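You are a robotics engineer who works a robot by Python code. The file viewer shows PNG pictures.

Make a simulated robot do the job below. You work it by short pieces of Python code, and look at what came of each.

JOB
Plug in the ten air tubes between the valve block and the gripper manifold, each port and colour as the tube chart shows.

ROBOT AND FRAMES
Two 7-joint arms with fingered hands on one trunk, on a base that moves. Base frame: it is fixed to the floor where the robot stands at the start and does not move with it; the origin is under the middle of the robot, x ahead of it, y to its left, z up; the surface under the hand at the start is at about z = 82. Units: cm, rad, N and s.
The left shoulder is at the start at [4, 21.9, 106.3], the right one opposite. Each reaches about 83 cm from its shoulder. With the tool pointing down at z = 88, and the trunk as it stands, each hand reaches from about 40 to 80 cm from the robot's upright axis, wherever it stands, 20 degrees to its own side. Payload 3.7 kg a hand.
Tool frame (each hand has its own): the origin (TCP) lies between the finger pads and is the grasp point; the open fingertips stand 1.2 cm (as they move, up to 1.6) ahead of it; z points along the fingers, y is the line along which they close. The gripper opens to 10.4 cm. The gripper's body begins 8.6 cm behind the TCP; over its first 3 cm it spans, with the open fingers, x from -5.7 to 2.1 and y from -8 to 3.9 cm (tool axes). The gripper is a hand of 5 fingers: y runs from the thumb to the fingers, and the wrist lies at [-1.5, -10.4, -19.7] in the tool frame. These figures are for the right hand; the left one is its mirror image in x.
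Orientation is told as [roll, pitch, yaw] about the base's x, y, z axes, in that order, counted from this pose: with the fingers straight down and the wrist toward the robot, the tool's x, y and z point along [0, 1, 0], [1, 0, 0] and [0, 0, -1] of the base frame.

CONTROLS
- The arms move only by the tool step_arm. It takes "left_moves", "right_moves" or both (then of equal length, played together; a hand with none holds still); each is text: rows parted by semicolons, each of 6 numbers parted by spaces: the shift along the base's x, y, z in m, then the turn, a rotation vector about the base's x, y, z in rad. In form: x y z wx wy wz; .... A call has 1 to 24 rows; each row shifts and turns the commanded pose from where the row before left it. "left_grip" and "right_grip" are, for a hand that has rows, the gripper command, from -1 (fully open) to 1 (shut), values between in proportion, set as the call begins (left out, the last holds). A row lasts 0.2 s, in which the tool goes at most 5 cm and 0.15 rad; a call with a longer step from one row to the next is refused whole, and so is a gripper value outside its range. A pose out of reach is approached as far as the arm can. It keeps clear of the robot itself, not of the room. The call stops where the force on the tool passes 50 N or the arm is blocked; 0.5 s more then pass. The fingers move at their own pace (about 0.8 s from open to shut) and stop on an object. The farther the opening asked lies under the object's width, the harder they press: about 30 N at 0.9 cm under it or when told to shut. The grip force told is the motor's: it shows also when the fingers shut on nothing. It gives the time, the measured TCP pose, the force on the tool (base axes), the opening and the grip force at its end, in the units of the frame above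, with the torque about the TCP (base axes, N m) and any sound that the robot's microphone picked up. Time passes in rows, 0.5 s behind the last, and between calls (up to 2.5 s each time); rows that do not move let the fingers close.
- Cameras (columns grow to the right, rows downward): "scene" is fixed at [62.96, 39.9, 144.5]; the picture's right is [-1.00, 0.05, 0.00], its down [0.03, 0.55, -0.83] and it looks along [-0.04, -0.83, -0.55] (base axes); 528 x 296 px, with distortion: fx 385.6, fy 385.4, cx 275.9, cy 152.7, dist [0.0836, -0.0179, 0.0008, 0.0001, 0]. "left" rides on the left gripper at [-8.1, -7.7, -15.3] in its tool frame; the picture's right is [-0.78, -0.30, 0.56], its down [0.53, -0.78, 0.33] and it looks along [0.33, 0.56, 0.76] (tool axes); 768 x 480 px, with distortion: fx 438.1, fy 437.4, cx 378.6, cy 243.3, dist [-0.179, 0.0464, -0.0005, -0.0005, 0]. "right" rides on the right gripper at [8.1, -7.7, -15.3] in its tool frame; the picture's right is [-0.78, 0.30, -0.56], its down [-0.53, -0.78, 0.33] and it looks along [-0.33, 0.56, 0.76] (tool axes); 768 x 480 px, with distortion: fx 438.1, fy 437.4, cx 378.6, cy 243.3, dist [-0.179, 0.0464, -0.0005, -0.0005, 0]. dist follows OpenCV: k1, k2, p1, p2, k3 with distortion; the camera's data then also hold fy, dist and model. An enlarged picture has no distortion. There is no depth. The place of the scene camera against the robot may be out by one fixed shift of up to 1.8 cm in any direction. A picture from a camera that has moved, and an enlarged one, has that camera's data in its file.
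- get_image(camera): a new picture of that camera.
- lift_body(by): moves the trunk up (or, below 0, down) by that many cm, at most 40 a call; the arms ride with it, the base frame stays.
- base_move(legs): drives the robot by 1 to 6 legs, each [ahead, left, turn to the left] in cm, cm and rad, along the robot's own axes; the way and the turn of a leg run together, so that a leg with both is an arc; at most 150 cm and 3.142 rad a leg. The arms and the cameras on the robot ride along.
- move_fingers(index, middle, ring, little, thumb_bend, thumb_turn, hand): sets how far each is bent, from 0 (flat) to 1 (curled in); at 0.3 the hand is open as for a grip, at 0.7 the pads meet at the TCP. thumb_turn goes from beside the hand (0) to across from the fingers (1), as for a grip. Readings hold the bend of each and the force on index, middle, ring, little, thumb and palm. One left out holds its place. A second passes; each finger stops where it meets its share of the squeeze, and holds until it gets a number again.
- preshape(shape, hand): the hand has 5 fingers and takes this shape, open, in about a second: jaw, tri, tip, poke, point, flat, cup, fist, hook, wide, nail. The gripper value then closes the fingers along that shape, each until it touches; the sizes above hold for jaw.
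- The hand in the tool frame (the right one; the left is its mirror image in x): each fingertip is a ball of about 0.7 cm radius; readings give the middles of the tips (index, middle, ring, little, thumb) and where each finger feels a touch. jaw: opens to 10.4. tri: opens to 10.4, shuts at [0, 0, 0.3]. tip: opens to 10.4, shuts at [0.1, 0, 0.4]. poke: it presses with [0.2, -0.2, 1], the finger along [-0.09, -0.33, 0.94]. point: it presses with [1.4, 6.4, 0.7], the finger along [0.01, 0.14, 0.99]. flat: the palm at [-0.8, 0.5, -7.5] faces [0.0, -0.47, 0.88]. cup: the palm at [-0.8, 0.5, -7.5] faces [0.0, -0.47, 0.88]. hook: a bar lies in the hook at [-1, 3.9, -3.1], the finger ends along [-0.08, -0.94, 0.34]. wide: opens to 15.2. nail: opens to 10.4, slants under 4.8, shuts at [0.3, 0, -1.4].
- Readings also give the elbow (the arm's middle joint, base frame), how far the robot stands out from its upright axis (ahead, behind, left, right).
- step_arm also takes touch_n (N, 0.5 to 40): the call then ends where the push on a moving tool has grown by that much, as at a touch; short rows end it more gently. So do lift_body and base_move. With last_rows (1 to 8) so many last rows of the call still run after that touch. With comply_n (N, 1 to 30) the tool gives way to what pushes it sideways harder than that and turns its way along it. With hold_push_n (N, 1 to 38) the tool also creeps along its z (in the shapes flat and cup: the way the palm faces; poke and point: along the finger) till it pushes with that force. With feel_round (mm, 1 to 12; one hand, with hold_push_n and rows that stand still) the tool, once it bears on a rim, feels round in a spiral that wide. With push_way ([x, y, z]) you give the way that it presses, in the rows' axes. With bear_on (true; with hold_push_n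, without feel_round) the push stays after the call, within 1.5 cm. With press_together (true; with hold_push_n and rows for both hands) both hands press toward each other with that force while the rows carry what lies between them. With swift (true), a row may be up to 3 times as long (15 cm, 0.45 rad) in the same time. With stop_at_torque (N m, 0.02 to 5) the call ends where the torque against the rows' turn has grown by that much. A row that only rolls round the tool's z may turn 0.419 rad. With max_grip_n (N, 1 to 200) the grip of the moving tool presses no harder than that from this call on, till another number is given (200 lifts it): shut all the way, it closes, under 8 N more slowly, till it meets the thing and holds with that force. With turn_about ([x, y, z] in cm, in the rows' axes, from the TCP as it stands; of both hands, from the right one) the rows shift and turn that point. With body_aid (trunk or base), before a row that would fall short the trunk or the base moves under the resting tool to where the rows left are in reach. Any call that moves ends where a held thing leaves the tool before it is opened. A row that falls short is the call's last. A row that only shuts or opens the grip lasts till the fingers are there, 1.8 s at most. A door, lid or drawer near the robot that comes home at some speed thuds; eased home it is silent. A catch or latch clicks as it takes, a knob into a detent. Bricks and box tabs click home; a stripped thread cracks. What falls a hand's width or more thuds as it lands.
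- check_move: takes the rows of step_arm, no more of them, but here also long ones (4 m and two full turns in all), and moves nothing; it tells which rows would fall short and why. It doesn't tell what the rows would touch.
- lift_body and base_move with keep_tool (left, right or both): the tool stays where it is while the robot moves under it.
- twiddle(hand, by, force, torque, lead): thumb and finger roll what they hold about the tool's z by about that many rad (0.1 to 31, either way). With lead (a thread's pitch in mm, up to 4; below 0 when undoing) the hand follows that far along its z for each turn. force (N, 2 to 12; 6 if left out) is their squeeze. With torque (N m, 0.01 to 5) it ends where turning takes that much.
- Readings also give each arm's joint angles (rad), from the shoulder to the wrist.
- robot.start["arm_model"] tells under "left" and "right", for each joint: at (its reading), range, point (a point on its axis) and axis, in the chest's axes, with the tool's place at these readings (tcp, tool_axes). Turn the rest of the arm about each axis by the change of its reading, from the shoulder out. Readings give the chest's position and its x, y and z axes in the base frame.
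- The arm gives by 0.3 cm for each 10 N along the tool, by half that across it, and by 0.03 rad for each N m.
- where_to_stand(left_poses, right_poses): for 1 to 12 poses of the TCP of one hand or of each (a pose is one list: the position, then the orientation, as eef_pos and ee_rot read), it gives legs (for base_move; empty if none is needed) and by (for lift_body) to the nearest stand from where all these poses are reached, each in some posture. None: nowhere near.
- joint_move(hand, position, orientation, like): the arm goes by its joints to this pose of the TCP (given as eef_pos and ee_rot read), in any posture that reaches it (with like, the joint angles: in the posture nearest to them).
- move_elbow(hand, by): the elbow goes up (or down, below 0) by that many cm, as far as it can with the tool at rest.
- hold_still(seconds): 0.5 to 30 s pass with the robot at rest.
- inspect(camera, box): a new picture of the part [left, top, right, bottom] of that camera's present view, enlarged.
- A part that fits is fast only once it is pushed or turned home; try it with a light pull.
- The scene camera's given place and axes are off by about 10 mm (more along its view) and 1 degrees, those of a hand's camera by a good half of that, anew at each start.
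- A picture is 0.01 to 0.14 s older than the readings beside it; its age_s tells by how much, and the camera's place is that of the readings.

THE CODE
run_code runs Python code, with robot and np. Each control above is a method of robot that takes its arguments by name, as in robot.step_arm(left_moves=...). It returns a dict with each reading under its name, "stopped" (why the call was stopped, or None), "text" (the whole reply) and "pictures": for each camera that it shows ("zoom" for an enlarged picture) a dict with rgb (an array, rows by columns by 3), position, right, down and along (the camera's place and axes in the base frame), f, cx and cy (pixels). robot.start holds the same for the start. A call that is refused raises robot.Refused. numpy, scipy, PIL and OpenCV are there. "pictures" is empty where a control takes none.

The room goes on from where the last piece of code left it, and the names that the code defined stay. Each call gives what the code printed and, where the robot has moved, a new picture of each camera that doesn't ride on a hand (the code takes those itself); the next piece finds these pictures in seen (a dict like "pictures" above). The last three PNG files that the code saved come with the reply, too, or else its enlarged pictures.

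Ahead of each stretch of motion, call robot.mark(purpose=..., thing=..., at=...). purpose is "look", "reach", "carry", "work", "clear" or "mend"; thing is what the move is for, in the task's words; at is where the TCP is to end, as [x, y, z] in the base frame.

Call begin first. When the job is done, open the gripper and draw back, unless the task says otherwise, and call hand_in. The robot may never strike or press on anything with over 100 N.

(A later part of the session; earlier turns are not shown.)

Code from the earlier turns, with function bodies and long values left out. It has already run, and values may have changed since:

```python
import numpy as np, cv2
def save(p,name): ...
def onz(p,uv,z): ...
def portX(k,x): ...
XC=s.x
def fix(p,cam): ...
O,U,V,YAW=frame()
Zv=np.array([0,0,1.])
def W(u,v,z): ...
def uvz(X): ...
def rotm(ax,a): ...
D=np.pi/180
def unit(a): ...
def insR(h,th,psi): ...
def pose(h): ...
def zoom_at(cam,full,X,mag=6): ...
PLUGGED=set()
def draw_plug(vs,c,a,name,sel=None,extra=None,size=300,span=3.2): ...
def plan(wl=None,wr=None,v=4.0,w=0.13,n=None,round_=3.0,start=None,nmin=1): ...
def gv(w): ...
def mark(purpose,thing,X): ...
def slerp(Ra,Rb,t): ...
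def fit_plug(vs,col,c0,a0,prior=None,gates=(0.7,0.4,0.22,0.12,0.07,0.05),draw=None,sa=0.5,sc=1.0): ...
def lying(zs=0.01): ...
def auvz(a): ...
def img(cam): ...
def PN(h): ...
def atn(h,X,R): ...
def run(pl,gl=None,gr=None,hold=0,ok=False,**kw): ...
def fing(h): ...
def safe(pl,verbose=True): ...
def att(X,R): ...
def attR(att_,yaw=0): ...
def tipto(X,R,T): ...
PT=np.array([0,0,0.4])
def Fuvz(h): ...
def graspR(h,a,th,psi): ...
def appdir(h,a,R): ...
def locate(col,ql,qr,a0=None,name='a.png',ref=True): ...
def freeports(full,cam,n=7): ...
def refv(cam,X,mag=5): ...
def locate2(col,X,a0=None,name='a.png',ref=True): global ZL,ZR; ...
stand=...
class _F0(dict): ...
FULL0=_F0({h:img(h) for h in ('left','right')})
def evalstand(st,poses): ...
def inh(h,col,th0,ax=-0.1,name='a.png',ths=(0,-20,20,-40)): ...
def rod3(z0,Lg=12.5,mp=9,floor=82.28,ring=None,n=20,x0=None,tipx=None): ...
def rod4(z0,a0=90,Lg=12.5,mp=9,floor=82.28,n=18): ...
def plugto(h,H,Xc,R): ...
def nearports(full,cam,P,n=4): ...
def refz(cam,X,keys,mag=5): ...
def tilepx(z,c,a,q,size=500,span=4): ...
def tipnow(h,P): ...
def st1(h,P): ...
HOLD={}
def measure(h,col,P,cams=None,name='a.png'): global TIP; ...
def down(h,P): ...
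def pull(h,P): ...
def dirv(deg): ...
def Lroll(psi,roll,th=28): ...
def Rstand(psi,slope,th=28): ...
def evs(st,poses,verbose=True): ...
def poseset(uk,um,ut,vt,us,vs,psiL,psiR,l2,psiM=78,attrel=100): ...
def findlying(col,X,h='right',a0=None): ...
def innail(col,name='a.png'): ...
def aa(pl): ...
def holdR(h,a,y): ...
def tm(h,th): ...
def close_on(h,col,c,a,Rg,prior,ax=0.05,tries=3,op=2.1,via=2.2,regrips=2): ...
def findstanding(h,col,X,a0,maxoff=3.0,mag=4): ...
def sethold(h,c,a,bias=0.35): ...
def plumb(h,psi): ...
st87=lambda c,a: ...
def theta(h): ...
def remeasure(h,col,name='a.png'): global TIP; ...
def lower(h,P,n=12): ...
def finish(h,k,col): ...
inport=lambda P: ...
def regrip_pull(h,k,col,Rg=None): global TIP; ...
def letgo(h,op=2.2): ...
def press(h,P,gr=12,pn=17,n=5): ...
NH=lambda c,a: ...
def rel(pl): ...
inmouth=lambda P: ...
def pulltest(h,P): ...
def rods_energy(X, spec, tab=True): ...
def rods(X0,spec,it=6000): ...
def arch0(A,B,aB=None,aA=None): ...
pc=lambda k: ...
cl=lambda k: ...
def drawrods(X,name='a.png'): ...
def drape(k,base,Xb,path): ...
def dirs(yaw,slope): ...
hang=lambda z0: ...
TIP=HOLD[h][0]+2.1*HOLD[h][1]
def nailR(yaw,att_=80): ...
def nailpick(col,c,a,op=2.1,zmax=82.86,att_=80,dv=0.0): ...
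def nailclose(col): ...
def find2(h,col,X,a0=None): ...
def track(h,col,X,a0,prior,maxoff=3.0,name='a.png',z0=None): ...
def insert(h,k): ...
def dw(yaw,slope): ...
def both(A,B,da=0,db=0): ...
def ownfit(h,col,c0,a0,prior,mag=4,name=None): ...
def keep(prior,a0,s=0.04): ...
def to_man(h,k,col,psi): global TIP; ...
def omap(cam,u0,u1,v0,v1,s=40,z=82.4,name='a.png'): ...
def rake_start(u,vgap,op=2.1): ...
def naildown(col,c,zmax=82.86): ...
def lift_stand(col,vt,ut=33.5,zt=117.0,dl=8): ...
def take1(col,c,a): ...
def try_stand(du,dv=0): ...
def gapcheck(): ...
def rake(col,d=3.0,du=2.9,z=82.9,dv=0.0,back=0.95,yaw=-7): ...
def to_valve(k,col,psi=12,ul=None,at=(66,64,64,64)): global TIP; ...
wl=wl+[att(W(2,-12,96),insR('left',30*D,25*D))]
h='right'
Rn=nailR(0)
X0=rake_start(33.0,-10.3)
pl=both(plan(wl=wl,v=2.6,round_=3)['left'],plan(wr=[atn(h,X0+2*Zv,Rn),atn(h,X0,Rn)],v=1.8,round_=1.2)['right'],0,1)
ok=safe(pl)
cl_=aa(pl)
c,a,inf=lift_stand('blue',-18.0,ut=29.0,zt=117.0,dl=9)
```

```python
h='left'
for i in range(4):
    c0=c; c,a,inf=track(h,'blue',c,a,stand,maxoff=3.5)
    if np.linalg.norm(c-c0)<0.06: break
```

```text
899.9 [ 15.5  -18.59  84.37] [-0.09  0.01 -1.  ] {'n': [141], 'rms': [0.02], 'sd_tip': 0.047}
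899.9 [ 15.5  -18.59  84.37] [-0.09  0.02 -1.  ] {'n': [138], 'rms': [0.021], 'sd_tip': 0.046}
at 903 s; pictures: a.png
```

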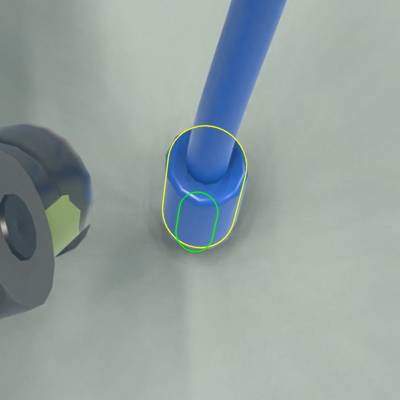

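```python
GATES=(0.6,0.35,0.2,0.1,0.06)
cL,aL=take1('blue',c,a); fing('right')
```

```text
899.9 [ 15.5  -18.59  84.37] [-0.09  0.01 -1.  ] {'n': [138], 'rms': [0.021], 'sd_tip': 0.046}
standing [ 15.5  -18.6   84.37] [-0.09  0.01 -1.  ] {'n': [142], 'rms': [0.019], 'sd_tip': 0.046} 
free [ 15.48 -18.75  84.86] [-0.08  0.03 -1.  ] {'n': [136], 'rms': [0.017], 'sd_tip': 0.505} tip z 82.32
904.5 offs [ 0.17  0.06 -0.07] [ 15.38 -18.58  84.37] [-0.08  0.02 -1.  ] [167]
905.8 3.5 grip 3.1 3.2 open 0.56 (-0.06, 0.04) [-0.14  0.88  0.57] [ 0.03 -1.36  0.26]
906.5 8 grip 8.6 7.7 open 0.62 (0.03, 0.05) [-0.14  0.72  0.32] [ 0.03 -1.36  0.26]
907.0 8 grip 7.4 7.8 open 0.38 (-0.14, 0.05) [-0.13  0.79  0.58] [ 0.03 -1.36  0.26]
left c [ 15.49 -18.76  84.76] a [-0.11  0.02 -0.99] tool c [-0.22 -0.26  0.31] axial -0.18 cross 0.09 theta 29.3 skew 0.8 [111]
post [-0.19  0.15 -0.26] [-0.01, 0.04, -0.05] True
hold [-0.02 -0.26  0.65]
right tips [[0.46, 0.78, -1.23], [0.31, -1.3, -1.52]] F [3.5, 0.1, 0.0, 0.0, 3.3, 0.1] touch [[0.32, 0.31, -0.97], None, None, None, [0.28, -0.84, -1.02]] pinch [ 29.11 -17.9  117.15] touch z [np.float64(116.77), np.float64(116.83)]
at 907 s; pictures: scene, c.png, a.png, b.png
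```

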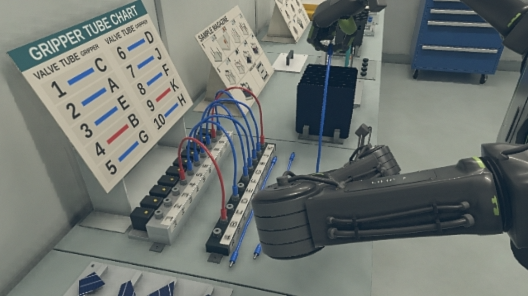

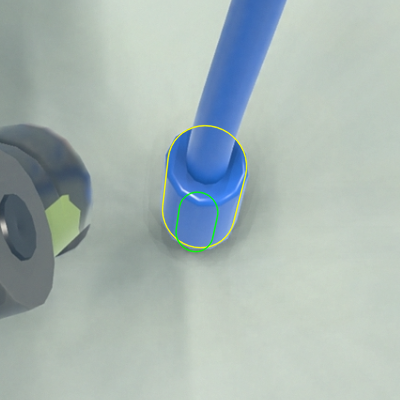

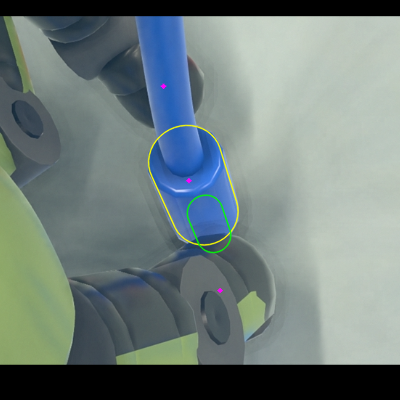

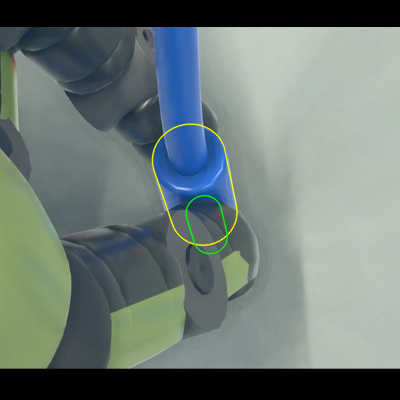

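```python
HOLD['left']=(HOLD['left'][0]-0.25*HOLD['left'][1],HOLD['left'][1])
pl,P3=to_valve('3','blue',ul=-3.0); ok=safe(pl); cl_=aa(pl); print(ok,cl_); print(rel(pl)[::2])
if ok and cl_[0]>4:
    mark('carry','blue tube 3-E to valve port 3',P3+3.6*Zv)
    run(pl,hold=1); st1('left',P3); fing('right')
    cr=remeasure('left','blue'); print(tipnow('left',P3))
    p,R=pose('right'); save(zoom_at('right',FULL0['right'],p+R@PN('right'),4),'b.png')
```

```text
left rows 19 arm clr wafer/table [37.4 14.8] hand clr wafer/chart/tent [29.6  4.  44.1] err 0.0 q [ 1.3   0.52 -1.44  1.15  0.86 -0.81  1.49] elbow [-22. -19. 112.]
right rows 19 arm clr wafer/table [28.8 36.1] hand clr wafer/chart/tent [25.4 21.1 29.3] err 0.0 q [ 1.88 -0.26 -1.8   0.43  1.21 -1.61  0.72] elbow [ 24. -30. 128.]
True (10.5, 18)
[[ 15. -18.  86.  13.   1.  32.  35.]
 [ 13. -16.  90.  13.   0.  30.  33.]
 [  9. -13.  91.  14.  -1.  29.  32.]
 [  5. -10.  92.  16.  -2.  28.  32.]
 [  1.  -6.  93.  17.  -3.  27.  32.]
 [ -1.  -1.  94.  17.  -4.  26.  32.]
 [ -2.   4.  94.  19.  -6.  25.  32.]
 [  0.   9.  94.  19.  -8.  24.  32.]
 [  5.  12.  93.  18. -10.  24.  31.]
 [  8.  13.  92.  17. -10.  24.  31.]]
912.3 tip [ 0.1  -0.15  1.52] F [ 0.5  0.6 -0.7] grip 8.2 [7.9, 0.0, 0.0, 0.1, 7.7, 0.2] (-0.05, -0.07) x -0.15 -0.03
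right tips [[0.46, 0.78, -1.23], [0.31, -1.3, -1.52]] F [3.4, 0.0, 0.0, 0.0, 2.7, 0.0] touch [[0.28, 0.31, -1.01], None, None, None, [0.16, -0.79, -1.13]] pinch [ 24.84   3.3  116.13] touch z [np.float64(115.81), np.float64(115.97)]
left c [ 8.08 12.98 92.12] a [ 0.02  0.03 -1.  ] tool c [-0.23 -0.15  0.29] axial -0.11 cross 0.09 theta 27.7 skew 2.2 [96]
   cross 0.16 grip 8.2
[ 0.13 -0.01  1.52]
at 913 s; pictures: scene, a.png, b.png
```

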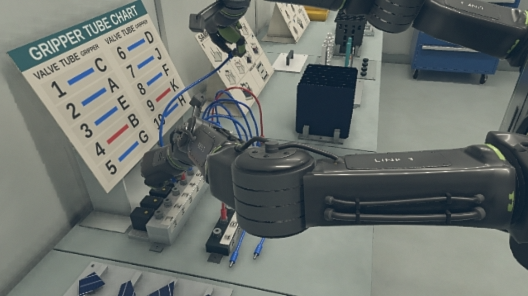

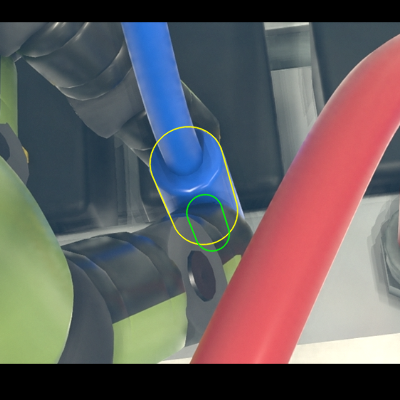

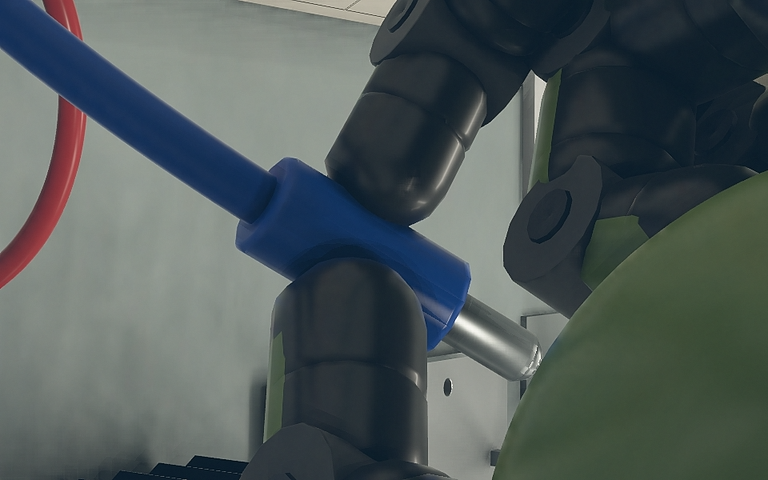

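```python
insert('left','3'); fing('right')
```

```text
hover [-0.05  0.09  0.67] [-0.5 -0.1 -0.6]
["stopped in row 6 (left hand): the force on the tool changed by as much as was asked; the commanded pose now lies on the row's line, as far along as the tool got"]
915.2 tip [-0.12  0.27  0.17] F [ 0.8  1.1 -0.8] grip 7.9 [8.3, 0.1, 0.0, 0.0, 7.8, 0.0] (-0.07, -0.03) x -0.15 -0.03
0.17
on rim?
right tips [[0.46, 0.78, -1.23], [0.31, -1.3, -1.52]] F [3.8, 0.1, 0.1, 0.1, 3.3, 0.0] touch [[0.05, 0.31, -0.88], None, None, None, [0.2, -0.73, -1.2]] pinch [ 24.82   3.31 116.1 ] touch z [np.float64(115.76), np.float64(115.98)]
at 915 s; pictures: scene
```

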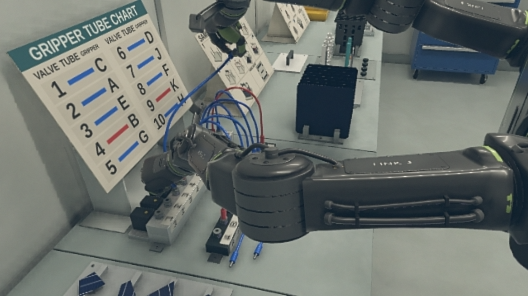

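```python
h='left'; sn=press(h,P3,gr=12,pn=18,n=6); print('snap',sn)
if sn:
    ok=pulltest(h,P3); print('holds',ok)
    if ok: PLUGGED.add('3')
fing('right')
```

```text
916.1 tip [ 0.07  0.21 -0.21] F [-0.9 -0.6  7.6] grip 9.6 [10.4, 0.0, 0.0, 0.1, 11.2, 0.1] (-0.08, 0.01) x -0.25 -0.18
['heard: snap']
917.6 tip [ 0.04  0.26 -0.9 ] F [-1.1 -2.4 13.7] grip 11.7 [12.5, 0.0, 0.0, 0.0, 14.6, 0.1] (0.05, -0.01) x -0.06 -0.17
snap True
919.2 tip [-0.02  0.12 -0.53] F [ 1.2  0.7 -7.6] grip 11.8 [10.2, 0.1, 0.0, 0.0, 10.5, 0.0] (-0.01, 0.06) x -0.18 0.11
holds True
right tips [[0.46, 0.78, -1.23], [0.31, -1.3, -1.52]] F [3.8, 0.0, 0.0, 0.0, 3.3, 0.0] touch [[0.11, 0.3, -0.91], None, None, None, [0.24, -0.71, -1.27]] pinch [ 24.82   3.32 116.1 ] touch z [np.float64(115.76), np.float64(116.03)]
at 919 s; pictures: scene
```

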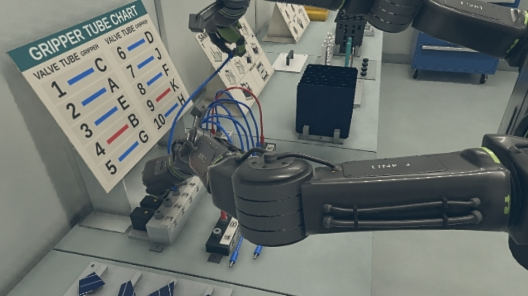

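```python
h='right'; H=HOLD['right']=(np.array([0.15,-0.24,-1.0]),unit([-1,0,-0.05]))
mark('clear','plug in valve port 3',W(-8,2,98))
wl=letgo('left',2.2); wl=wl+[att(W(-8,2,98),insR('left',31*D,18*D))]
wr=[plugto(h,H,W(24,-3,114),attR(74,-42)),plugto(h,H,W(22,-7,107),attR(94,-54)),plugto(h,H,W(17.5,-8.5,95),attR(114,-68))]
pl=both(plan(wl=wl,v=3.0,round_=4)['left'],plan(wr=wr,v=2.6,round_=4)['right'],0,1); ok=safe(pl); cl_=aa(pl); print(ok,cl_)
if ok and cl_[0]>4:
    mark('carry','second plug of 3-E to the front of port E',W(15,-6.3,85.5)); run(pl)
    fing('right'); FULL0['right']=img('right'); save(FULL0['right'],'b.png')
```

```text
left rows 13 arm clr wafer/table [47.4 19.2] hand clr wafer/chart/tent [41.5  4.1 45.1] err 0.0 q [ 1.4   1.16 -1.54  1.93  0.79 -0.93  1.79] elbow [-40. -28. 117.]
right rows 13 arm clr wafer/table [15.5 22.9] hand clr wafer/chart/tent [23.9 20.9 29.4] err 0.0 q [ 1.51  0.19 -1.77  1.71  0.79 -1.69  2.64] elbow [ 38. -31. 118.]
True (10.7, 2)
right tips [[0.46, 0.78, -1.23], [0.37, -1.12, -1.54]] F [6.8, 0.1, 0.1, 0.0, 6.6, 0.0] touch [[0.18, 0.33, -0.95], None, None, None, [0.08, -0.7, -1.05]] pinch [17.9  -8.58 95.25] touch z [np.float64(94.86), np.float64(94.91)]
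at 925 s; pictures: scene, b.png
```

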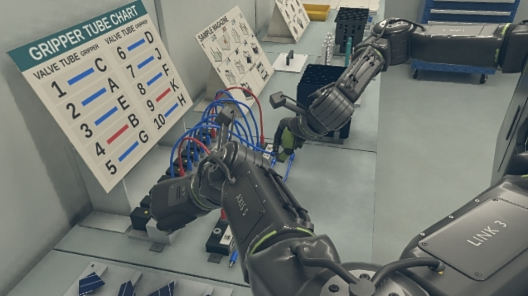

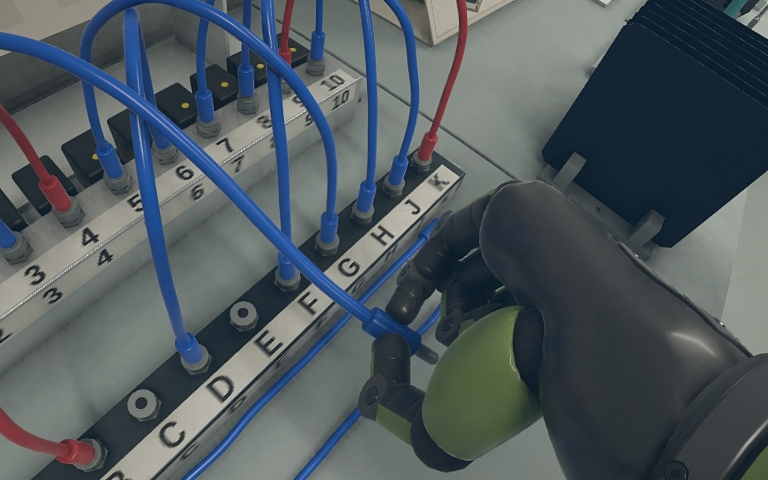

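```python
pl=plan(wr=[plugto(h,H,W(15,-6.3,85.8),attR(122,-76))],v=2.2); run(pl); print(Fuvz(h).round(1))
run({h:np.zeros((2,6))},gr=gv(2.6),max_grip_n=5)
p,R=pose(h); mark('clear','second plug of 3-E',p-4.5*R[:,2]-2*V)
run(plan(wr=[(p-2.5*R[:,2]-0.3*V,R),(p-4.2*R[:,2]-2.2*V+0.5*U,attR(112,-68))],v=1.8,round_=1.2))
FULL0['right']=img('right'); save(FULL0['right'],'b.png')
```

```text
[-0.4 -0.5 -0.4]
at 930 s; pictures: scene, b.png
```

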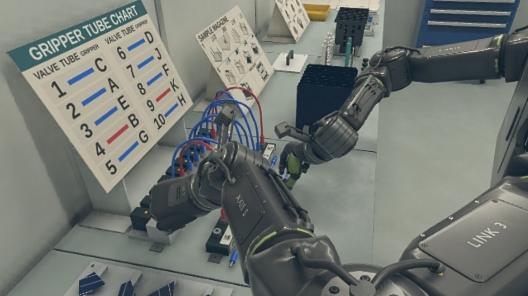

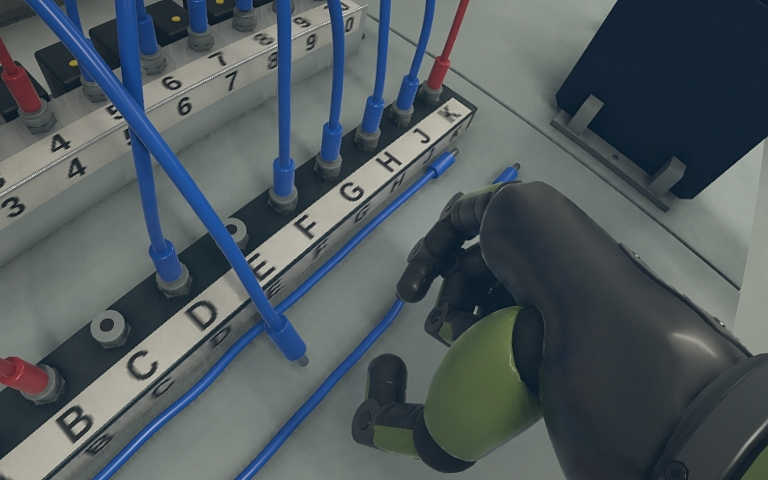

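```python
X=onz(fix(FULL0[h],h),[286,337],87.0); ZR1=fix(zoom_at(h,FULL0[h],X,6),h)
c,a,inf=fit_plug([ZR1],'blue',X,dw(-72,60),sa=0.25,sc=1.5,gates=(0.4,0.25,0.15,0.1,0.06,0.05)); print(uvz(c).round(2),auvz(a).round(2),inf); draw_plug([ZR1],c,a,'c.png',size=450,span=3)
Rg=graspR('left',a,29*D,68*D); b=appdir('left',a,Rg); Xp=c-0.3*Zv-3.5*b-1.0*a
wr=[atn(h,W(26,-17,95),nailR(-35,95)),atn(h,W(39,-17,95),nailR(0,80))]
wl=[att(W(1,-9,97),graspR('left',-Zv,31*D,40*D)),att(Xp,Rg)]
pl=both(plan(wl=wl,v=3.0,round_=4)['left'],plan(wr=wr,v=3.0,round_=3)['right'],3,0); ok=safe(pl); cl_=aa(pl); print(ok,cl_,uvz(Xp))
if ok and cl_[0]>4 and inf['n'][0]>100:
    mark('reach','second plug of 3-E',c); run(pl,gl=gv(2.4),hold=1)
    FULL0['left']=img('left'); save(FULL0['left'],'b.png')
    ZL1=fix(zoom_at('left',FULL0['left'],c,6),'left')
    c1,a1,inf=fit_plug([ZL1],'blue',c,a,sa=0.25,sc=1.5,gates=(0.5,0.3,0.15,0.1,0.06,0.05)); print('left alone',uvz(c1).round(2),auvz(a1).round(2),inf)
    c5,a5,inf=fit_plug([ZR1,ZL1],'blue',(c+c1)/2-0.2*Zv,a,sa=0.25,sc=1.5,gates=(0.4,0.25,0.15,0.1,0.06,0.05)); print('two views',uvz(c5).round(2),auvz(a5).round(2),inf); draw_plug([ZR1,ZL1],c5,a5,'a.png',size=450,span=3)
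```

```text
[13.45 -6.77 86.99] [ 0.1  -0.47 -0.88] {'n': [167], 'rms': [0.008], 'sd_tip': 0.371}
left rows 15 arm clr wafer/table [29.8 20.6] hand clr wafer/chart/tent [29.2 21.9 37.7] err 0.0 q [ 1.28  0.19 -1.45  1.4   1.06 -1.93  2.74] elbow [-12. -19. 111.]
right rows 15 arm clr wafer/table [10.5 18.3] hand clr wafer/chart/tent [ 5.  28.6 27.9] err 0.0 q [ 1.49  1.06 -1.74  2.09  0.68 -1.04  1.01] elbow [ 57. -51. 118.]
True (9.6, 14) [12.15  -9.263 89.004]
left alone [13.61 -6.64 87.  ] [ 0.1  -0.46 -0.88] {'n': [183], 'rms': [0.007], 'sd_tip': 0.388}
two views [13.53 -6.71 86.65] [ 0.1  -0.47 -0.88] {'n': [167, 183], 'rms': [0.013, 0.013], 'sd_tip': 0.034}
at 934 s; pictures: scene, c.png, b.png, a.png
```

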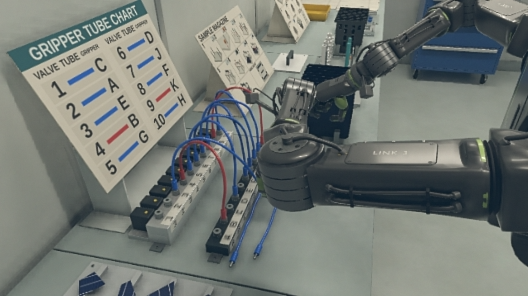

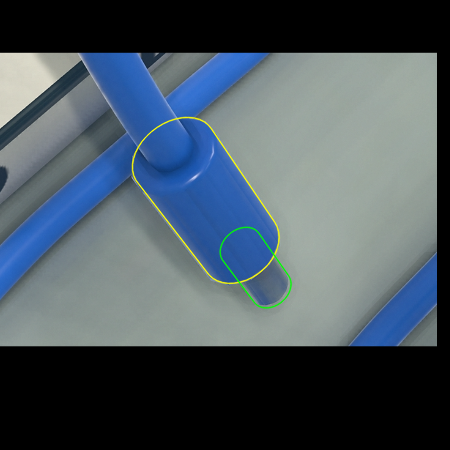

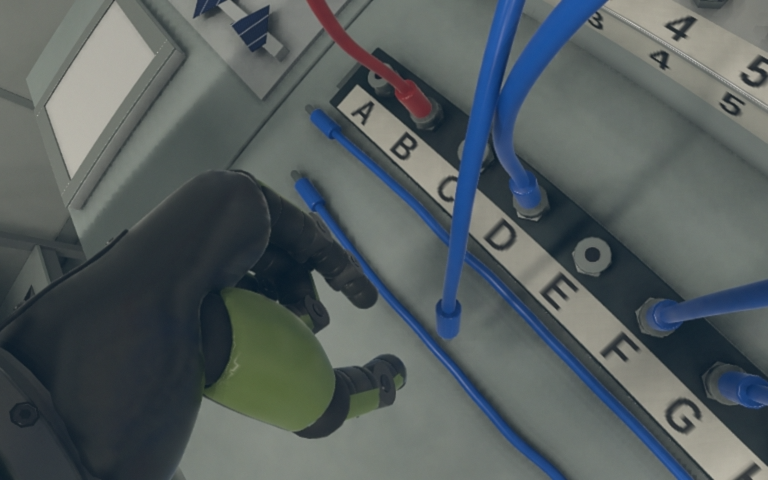

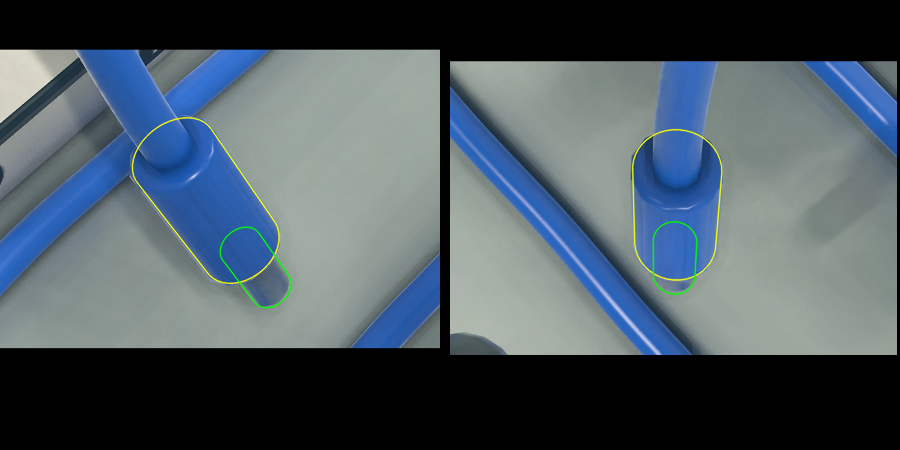

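```python
GATES=(0.35,0.2,0.1,0.06); c,a=c5,a5
cL,aL=close_on('left','blue',c,a,graspR('left',a,29*D,68*D),keep(hang(c[2]),a),op=2.1,ax=0.15,via=1.8)
HOLD['left']=(HOLD['left'][0]-0.05*HOLD['left'][1],HOLD['left'][1])
cr=to_man('left','E','blue',81)
FULL0['left']=img('left'); save(FULL0['left'],'c.png')
```

```text
935.2 offs [ 0.21 -0.02  0.08] [13.59 -6.91 86.65] [ 0.11 -0.47 -0.87] [143]
935.7 offs [ 0.19  0.14 -0.05] [13.41 -6.87 86.65] [ 0.1  -0.46 -0.88] [140]
937.0 3.5 grip 3.4 4.5 open 0.46 (-0.05, 0.14) [-0.08  0.92  0.5 ] [ 0.02 -1.22  0.24]
937.7 8 grip 7.6 9.1 open 0.28 (-0.08, 0.2) [-0.16  0.91  0.53] [ 0.02 -1.22  0.24]
938.2 8 grip 8.3 9.0 open 0.28 (-0.1, 0.15) [-0.16  0.91  0.53] [ 0.02 -1.22  0.24]
left c [13.52 -6.78 86.88] a [ 0.08 -0.46 -0.88] tool c [-0.27 -0.17  0.37] axial -0.11 cross 0.17 theta 29.4 skew 0.9 [92]
post [-0.16  0.22 -0.17] [0.05, 0.06, 0.02] True
hold [-0.15 -0.16  0.58]
left rows 8 arm clr wafer/table [21.  17.6] hand clr wafer/chart/tent [20.4 19.3 31.9] err 0.0 q [ 1.33 -0.09 -1.67  0.98  0.77 -1.83  2.92] elbow [ -3. -21. 112.]
940.5 tip [0.12 0.01 1.26] F [ 0.3 -0.2  0. ] grip 8.2 [8.9, 0.0, 0.0, 0.0, 8.9, 0.0] (-0.17, 0.02) x -0.16 -0.19
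left c [16.14  0.03 89.35] a [ 0.01  0.04 -1.  ] tool c [-0.33 -0.18  0.32] axial -0.15 cross 0.1 theta 27.3 skew 0.9 [95]
   cross 0.26 grip 8.2
[0.17 0.12 1.26]
at 940 s; pictures: scene, b.png, a.png, c.png
```

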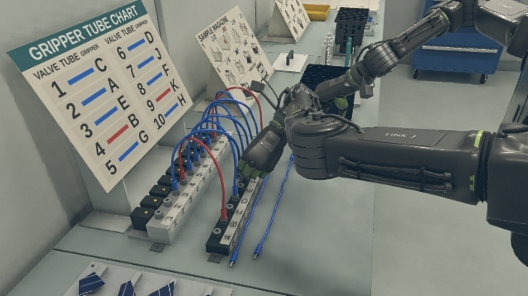

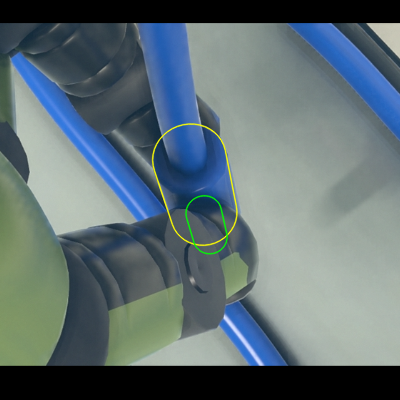

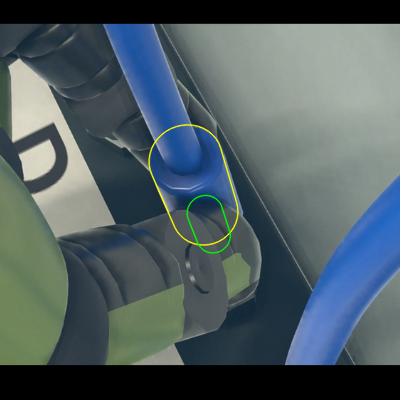

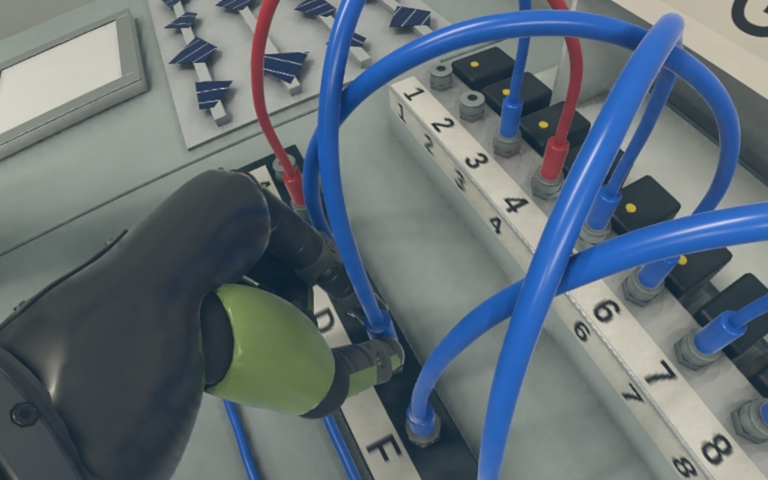

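```python
def insert(h,k):
    P=portX(k,XC); mark('work','plug into port '+k,P+1.4*Zv)
    zt=lower(h,P); print(zt)
    if zt>0.25: print('on rim?'); return False
    sn=press(h,P,gr=12,pn=18,n=6); print('snap',sn)
    if not sn: return False
    ok=pulltest(h,P); print('holds',ok)
    if ok: PLUGGED.add(k)
    return ok
insert('left','E')
```

```text
hover [-0.    0.    0.67] [ 0.  -0.8  0. ]
["stopped in row 7 (left hand): the force on the tool changed by as much as was asked; the commanded pose now lies on the row's line, as far along as the tool got"]
943.4 tip [-0.02  0.1  -0.13] F [-0.  -0.5 -0.6] grip 8.0 [8.2, 0.0, 0.1, 0.0, 8.2, 0.0] (-0.0, 0.13) x -0.09 -0.08
-0.13
944.1 tip [ 0.09  0.06 -0.29] F [ 0.4 -2.3  8.8] grip 9.7 [11.9, 0.0, 0.1, 0.0, 12.6, 0.1] (-0.02, 0.04) x -0.09 -0.17
['heard: snap']
945.6 tip [-0.02  0.15 -1.07] F [-0.3 -0.4 11.2] grip 11.7 [14.9, 0.0, 0.0, 0.0, 15.1, 0.0] (-0.0, -0.0) x -0.13 -0.24
snap True
947.1 tip [-0.08  0.02 -0.72] F [  1.4   3.6 -10.4] grip 11.7 [11.4, 0.0, 0.0, 0.0, 11.8, 0.0] (-0.08, -0.01) x -0.13 0.0
holds True
at 947 s; pictures: scene
```

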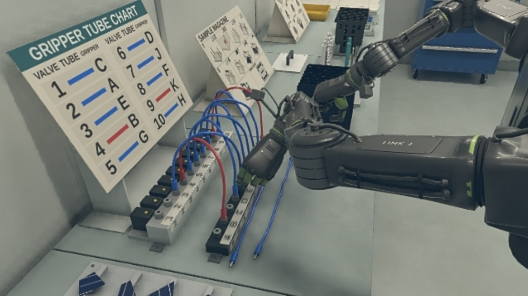

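```python
mark('clear','plug in port E',W(4,-12,96))
letgo('left',2.1); p,R=pose('left'); b=appdir('left',-Zv,R); X=p+R@PT
wl=[att(X+0.7*Zv-2.0*b,rotm(Zv,-5*D)@R),att(X+2.5*Zv-5.2*b-0.7*U,rotm(Zv,-22*D)@R),att(W(4,-12,96),insR('left',30*D,25*D))]
h='right'; Xh=W(35.95,-8.9,86.0)
pl=both(plan(wl=wl,v=2.4,round_=2)['left'],plan(wr=[atn(h,Xh+2.5*Zv-1.0*V,nailR(0)),atn(h,Xh,nailR(0))],v=2.0,round_=2)['right'],0,4); ok=safe(pl); cl_=aa(pl); print(ok,cl_)
if ok and cl_[0]>3:
    mark('reach','blue tube for 2-A',Xh); run(pl,gr=gv(2.1),hold=1)
    z_=fix(zoom_at(h,FULL0[h],W(35.95,-8.85,82.57),4),h); c,a,inf=fit_plug([z_],'blue',W(35.95,-8.85,82.57),U,prior=lying(),sa=0.2); print(uvz(c).round(2),auvz(a).round(2),inf); draw_plug([z_],c,a,'a.png',size=450,span=5)
    omap('left',-14,10,-14,4,s=36,z=82.4,name='b.png')
```

```text
left rows 12 arm clr wafer/table [21.3 15.9] hand clr wafer/chart/tent [20.7 20.4 32.6] err 0.0 q [ 1.24  0.81 -1.51  2.34  0.48 -1.62  2.35] elbow [-31. -22. 112.]
right rows 12 arm clr wafer/table [ 6.9 14.9] hand clr wafer/chart/tent [ 5.1 24.5 23. ] err 0.0 q [ 1.3   0.74 -1.73  1.7   0.54 -0.93  1.08] elbow [ 52. -42. 113.]
True (3.5, 1)
[35.68 -8.98 82.57] [ 1.   -0.01 -0.  ] {'n': [221], 'rms': [0.013], 'sd_tip': 0.031}
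at 954 s; pictures: scene, a.png, b.png
```

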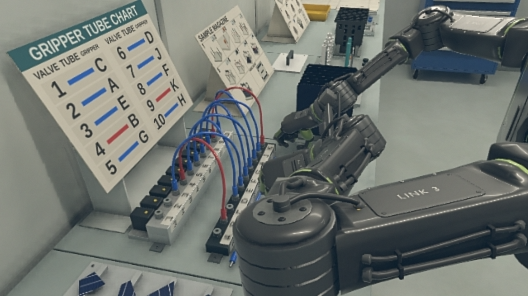

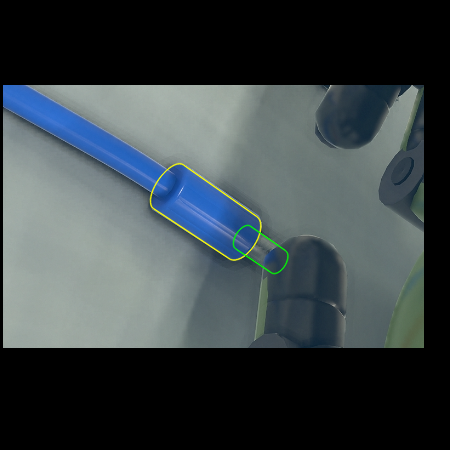

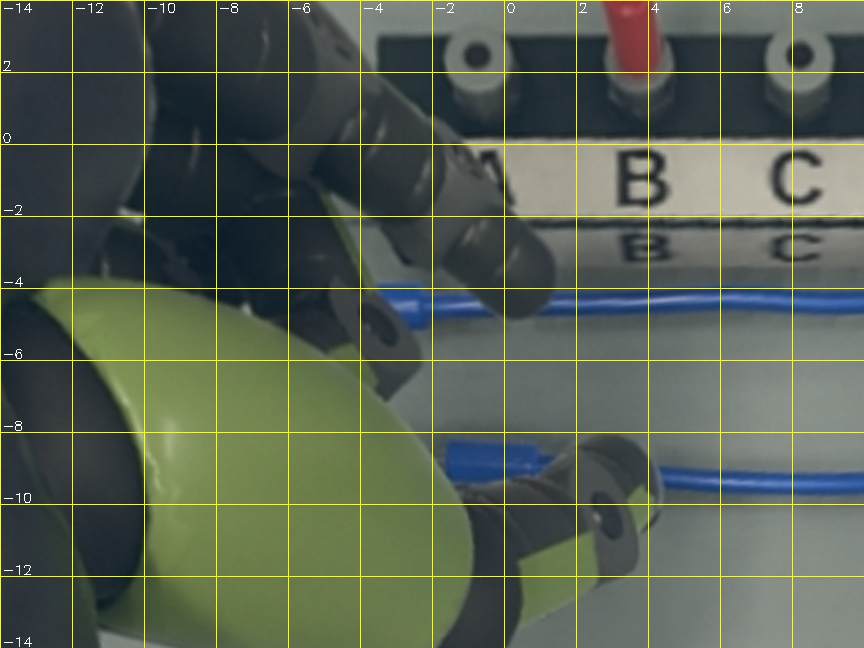

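```python
GATES=(0.6,0.35,0.2,0.1,0.06)
c2,a2=nailpick('blue',c,a)
```

```text
trim [0.09 0.01 0.  ] [ 0.09 -0.05 -1.13] [186]
["stopped in row 7 (right hand): the force on the tool changed by as much as was asked; the commanded pose now lies on the row's line, as far along as the tool got"]
down [35.77 -9.06 82.76] [0.0, 0.0, 0.1, 0.1, 2.4, 0.0] [None, None, None, None, [0.59, -2.08, -0.8]] [0.4 0.  2.5]
open 0.67 grip 4.8
right tips [[0.4, 0.92, -1.37], [0.38, -1.17, -1.61]] F [4.5, 0.0, 0.0, 0.0, 4.5, 0.0] touch [[0.37, 0.34, -1.41], None, None, None, [0.32, -0.74, -1.44]] pinch [35.81 -8.99 83.93] touch z [np.float64(84.0), np.float64(83.95)]
nail hold: tool c [ 0.31 -0.14 -1.21] ahead of balls 0.28 a [-0.99 -0.    0.11] {'n': [135], 'rms': [0.015], 'sd_tip': 0.137}
at 960 s; pictures: scene, b.png, a.png
```

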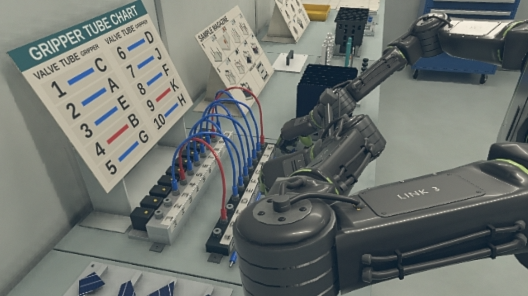

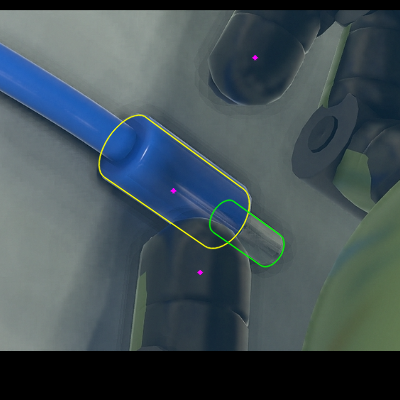

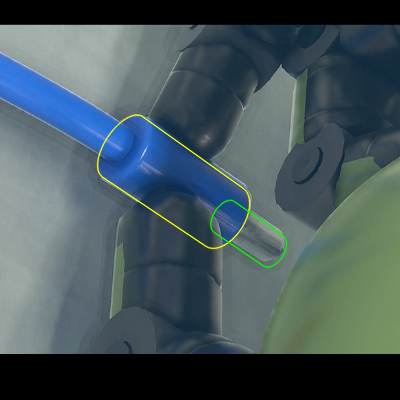

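```python
c,a,inf=lift_stand('blue',-16.0,ut=27.5,zt=117.1,dl=10)
for i in range(4):
    c0=c; c,a,inf=track('left','blue',c,a,stand,maxoff=3.5)
    if np.linalg.norm(c-c0)<0.06: break
```

```text
left rows 21 arm clr wafer/table [42.  16.1] hand clr wafer/chart/tent [34.6 28.3 49.5] err 0.0 q [ 1.06  0.62 -1.55  2.19  0.3  -1.5   2.18] elbow [-26. -22. 107.]
right rows 21 arm clr wafer/table [ 7.2 14.1] hand clr wafer/chart/tent [ 8.3 25.  23.4] err 0.0 q [ 2.03  0.62 -1.59  1.97  1.3  -1.59  0.97] elbow [ 49. -41. 132.]
True (8.5, 10)
right tips [[0.4, 0.88, -1.38], [0.3, -1.33, -1.46]] F [3.5, 0.0, 0.1, 0.1, 3.3, 0.0] touch [[0.32, 0.31, -0.83], None, None, None, [0.19, -0.82, -1.07]] pinch [ 27.43 -15.77 117.17] touch z [np.float64(116.66), np.float64(116.93)]
964.3 [ 12.92 -15.33  84.25] [-0.33  0.1  -0.94] {'n': [134], 'rms': [0.013], 'sd_tip': 0.052}
964.3 [ 12.92 -15.33  84.25] [-0.33  0.09 -0.94] {'n': [137], 'rms': [0.012], 'sd_tip': 0.045}
at 964 s; pictures: scene, b.png, a.png
```

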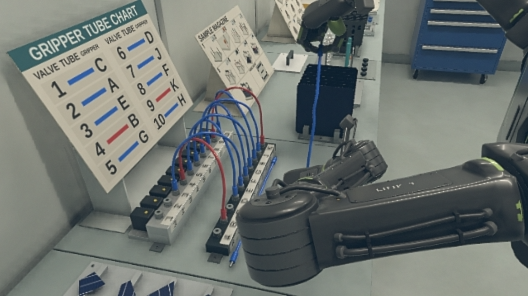

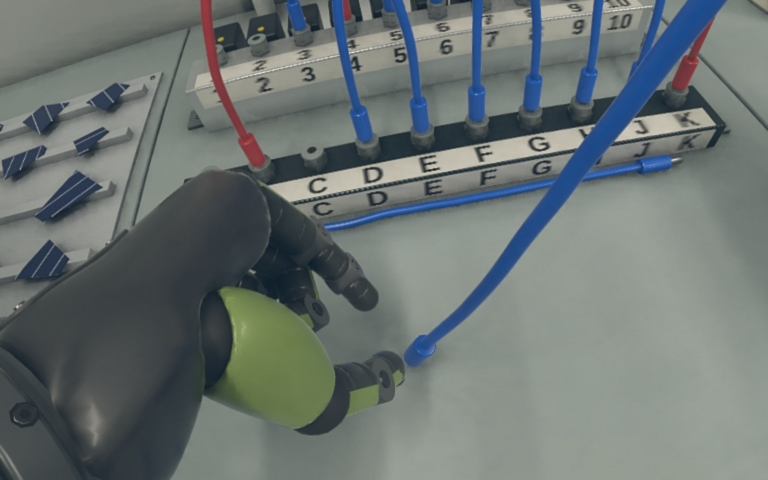

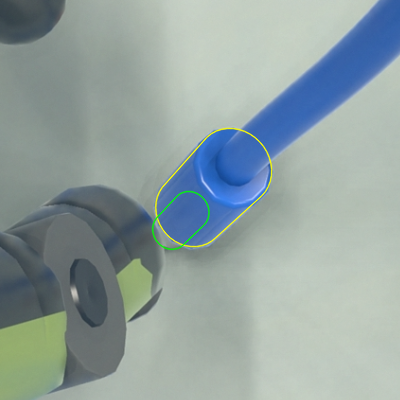

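```python
cL,aL=take1('blue',c,a); fing('right')
p,R=pose('right'); save(zoom_at('right',FULL0['right'],p+R@PN('right'),4),'c.png')
```

```text
964.3 [ 12.92 -15.33  84.25] [-0.33  0.09 -0.94] {'n': [138], 'rms': [0.012], 'sd_tip': 0.046}
standing [ 12.92 -15.33  84.25] [-0.33  0.09 -0.94] {'n': [139], 'rms': [0.013], 'sd_tip': 0.045} 
free [ 12.92 -15.46  84.61] [-0.32  0.1  -0.94] {'n': [139], 'rms': [0.01], 'sd_tip': 0.484} tip z 82.18
965.9 offs [0.37 0.17 0.03] [ 12.89 -15.4   84.26] [-0.33  0.06 -0.94] [156]
967.1 3.5 grip 3.9 3.3 open 0.79 (0.05, 0.03) [-0.09  0.91  0.39] [ 0.1  -1.33  0.3 ]
967.9 8 grip 8.5 7.2 open 0.65 (0.01, 0.03) [-0.09  0.91  0.39] [ 0.02 -1.27  0.18]
968.5 8 grip 8.1 7.3 open 0.65 (0.12, 0.09) [-0.09  0.91  0.39] [ 0.02 -1.27  0.18]
left c [ 13.1  -15.68  84.69] a [-0.33  0.16 -0.93] tool c [-0.21 -0.2   0.38] axial -0.0 cross 0.2 theta 27.5 skew 3.6 [106]
post [-0.13  0.2  -0.2 ] [0.04, 0.02, 0.1] True
hold [ 0.03 -0.17  0.83]
right tips [[0.4, 0.88, -1.38], [0.3, -1.33, -1.46]] F [3.5, 0.0, 0.1, 0.0, 3.3, 0.1] touch [[0.3, 0.22, -0.93], None, None, None, [0.2, -0.81, -1.14]] pinch [ 27.47 -15.79 117.19] touch z [np.float64(116.78), np.float64(117.01)]
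at 969 s; pictures: scene, a.png, b.png, c.png
```

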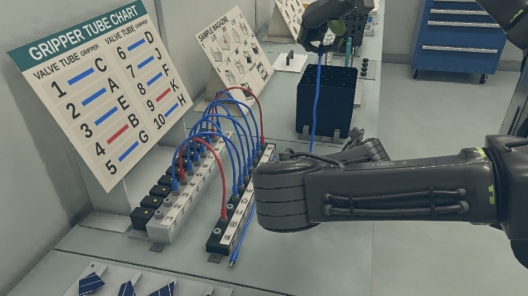

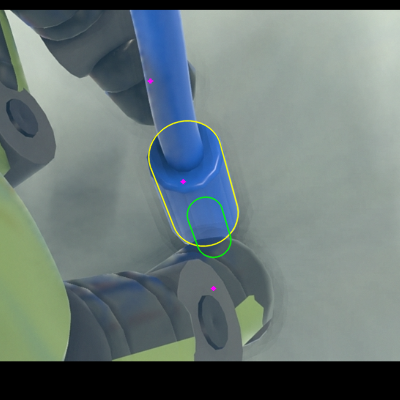

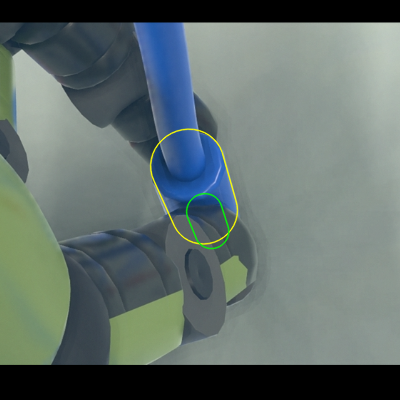

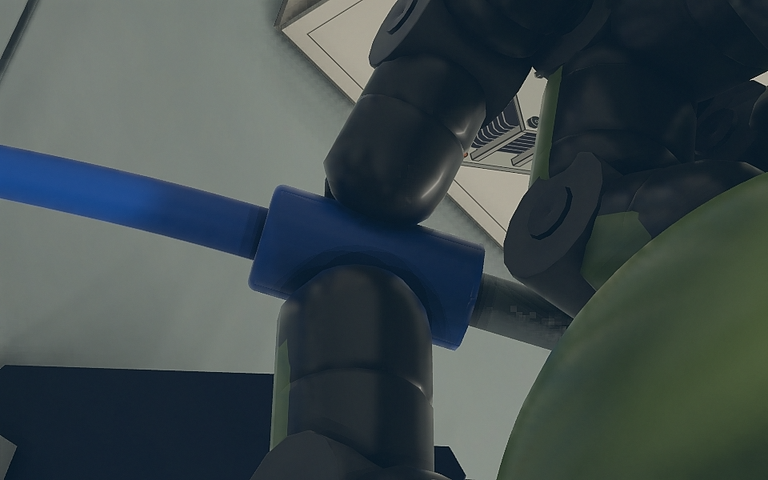

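```python
def to_valve(k,col,psi=12,ul=None,at=(66,64,64,64),rf=(17,3,116),yf=-30):
    global TIP
    h='left'; P=portX(k,XC); uk=uvz(P)[0]; TIP=HOLD[h][0]+2.1*HOLD[h][1]; RL=plumb(h,psi); H=HOLD[h]; p,R=pose(h); c0=uvz(p+R@H[0])
    ul=uk-7 if ul is None else ul
    Lw=np.array([[c0[0]-2.5,c0[1]+1.5,90],[(c0[0]+4*ul)/5,-7,93.5],[ul,6,94],[uk-2.0,12.5,92.8]])
    wl=[plugto(h,H,W(*Lw[0]),slerp(R,RL,0.5))]+[plugto(h,H,W(*x),RL) for x in Lw[1:]]+[tipto(P+1.5*Zv,RL,TIP)]
    wr=[atn('right',W(*(Lw[0]+[15.5,0,29.5])),attR(at[0],-3)),atn('right',W(*(Lw[1]+[18.5,-3.5,26.5])),attR(at[1],-14)),atn('right',W(*(Lw[2]+[20,-9,24])),attR(at[2],yf+5)),atn('right',W(uk+rf[0],rf[1],rf[2]),attR(at[3],yf))]
    return plan(wl=wl,wr=wr,v=2.8,round_=5),P
HOLD['left']=(HOLD['left'][0]-0.3*HOLD['left'][1],HOLD['left'][1])
pl,P2=to_valve('2','blue',ul=-3.5,at=(64,63,65,67),rf=(18,0.5,114.5),yf=-30); ok=safe(pl); cl_=aa(pl); print(ok,cl_); print(rel(pl)[::2])
```

```text
left rows 17 arm clr wafer/table [35.8 15.3] hand clr wafer/chart/tent [28.1  4.  47.7] err 0.0 q [ 1.34  0.59 -1.49  1.16  1.   -0.81  1.39] elbow [-25. -19. 114.]
right rows 17 arm clr wafer/table [31.4 37.2] hand clr wafer/chart/tent [26.6 23.  32.1] err 0.0 q [ 1.93 -0.14 -1.85  0.79  1.31 -1.63  0.99] elbow [ 28. -30. 130.]
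True (10.4, 16)
[[ 12. -15.  86.  15.  -0.  32.  35.]
 [ 10. -14.  89.  15.  -0.  30.  33.]
 [  6. -11.  92.  16.  -1.  28.  33.]
 [  2.  -8.  93.  18.  -3.  27.  32.]
 [ -1.  -3.  94.  19.  -5.  26.  32.]
 [ -2.   2.  94.  20.  -7.  24.  32.]
 [ -2.   7.  94.  20.  -9.  23.  32.]
 [  1.  11.  93.  19. -12.  22.  32.]
 [  4.  13.  92.  18. -13.  22.  31.]]
at 969 s; pictures: scene
```

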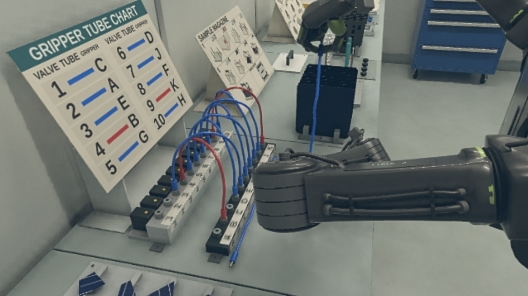

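```python
mark('carry','blue tube 2-A to valve port 2',P2+3.6*Zv)
run(pl,hold=1); st1('left',P2); fing('right')
cr=remeasure('left','blue'); print(tipnow('left',P2))
p,R=pose('right'); save(zoom_at('right',FULL0['right'],p+R@PN('right'),4),'b.png')
```

```text
973.2 tip [-0.17  0.33  1.48] F [-0.5 -1.4  0. ] grip 8.5 [7.5, 0.1, 0.1, 0.0, 7.3, 0.0] (0.04, 0.11) x -0.09 0.02
right tips [[0.4, 0.88, -1.38], [0.3, -1.33, -1.46]] F [3.4, 0.0, 0.0, 0.1, 3.0, 0.1] touch [[0.25, 0.3, -1.02], None, None, None, [0.24, -0.77, -1.08]] pinch [ 21.84   0.29 114.44] touch z [np.float64(114.14), np.float64(114.19)]
left c [ 3.87 13.32 92.2 ] a [ 0.02  0.01 -1.  ] tool c [-0.27 -0.23  0.33] axial -0.06 cross 0.23 theta 26.4 skew 3.9 [92]
   cross 0.24 grip 8.5
[-0.08  0.25  1.49]
at 973 s; pictures: scene, a.png, b.png
```

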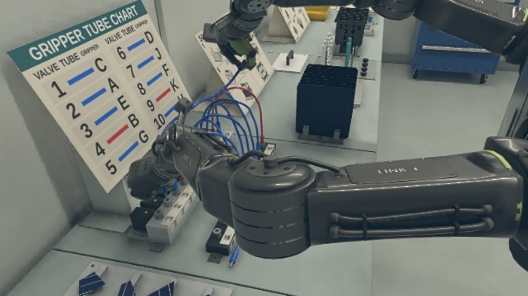

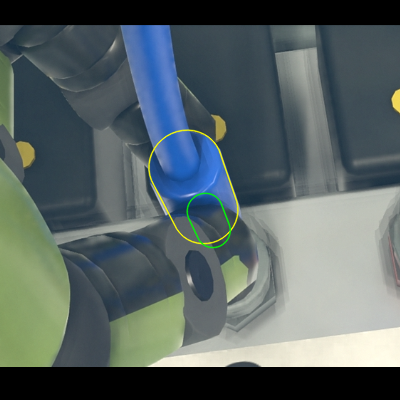

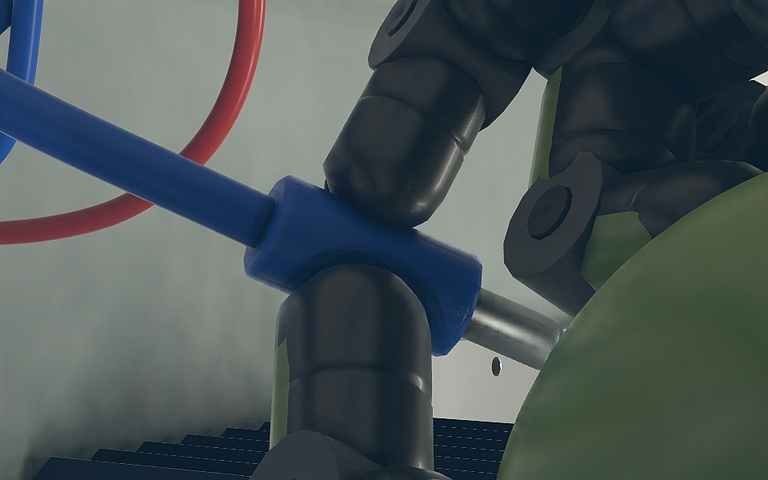

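```python
TIP=TIP-pose('left')[1].T@(0.08*V)
insert('left','2'); fing('right')
```

```text
hover [ 0.32 -0.21  0.62] [ 0.4  0.7 -0.9]
["stopped in row 6 (left hand): the force on the tool changed by as much as was asked; the commanded pose now lies on the row's line, as far along as the tool got"]
975.6 tip [-0.03 -0.08  0.06] F [ 1.2  1.2 -0.5] grip 7.8 [7.8, 0.1, 0.0, 0.0, 7.2, 0.1] (0.01, 0.02) x -0.09 0.05
0.06
976.4 tip [ 0.1  -0.15 -0.16] F [ 1.2 -0.3  6.4] grip 10.5 [10.1, 0.0, 0.0, 0.1, 10.7, 0.1] (-0.06, 0.02) x -0.1 0.01
['heard: snap']
978.0 tip [ 0.12  0.12 -1.1 ] F [-0.7 -0.8 12.5] grip 11.7 [13.4, 0.0, 0.1, 0.0, 14.3, 0.1] (-0.03, 0.03) x -0.14 -0.1
snap True
979.5 tip [ 0.08 -0.15 -0.77] F [ 1.6  1.  -7.6] grip 12.0 [10.6, 0.0, 0.0, 0.0, 10.0, 0.0] (-0.1, -0.01) x -0.06 0.09
holds True
right tips [[0.4, 0.88, -1.38], [0.21, -1.34, -1.55]] F [3.2, 0.0, 0.0, 0.0, 3.0, 0.1] touch [[0.17, 0.24, -1.08], None, None, None, [0.21, -0.73, -0.99]] pinch [ 21.94   0.44 114.56] touch z [np.float64(114.35), np.float64(114.24)]
at 980 s; pictures: scene
```

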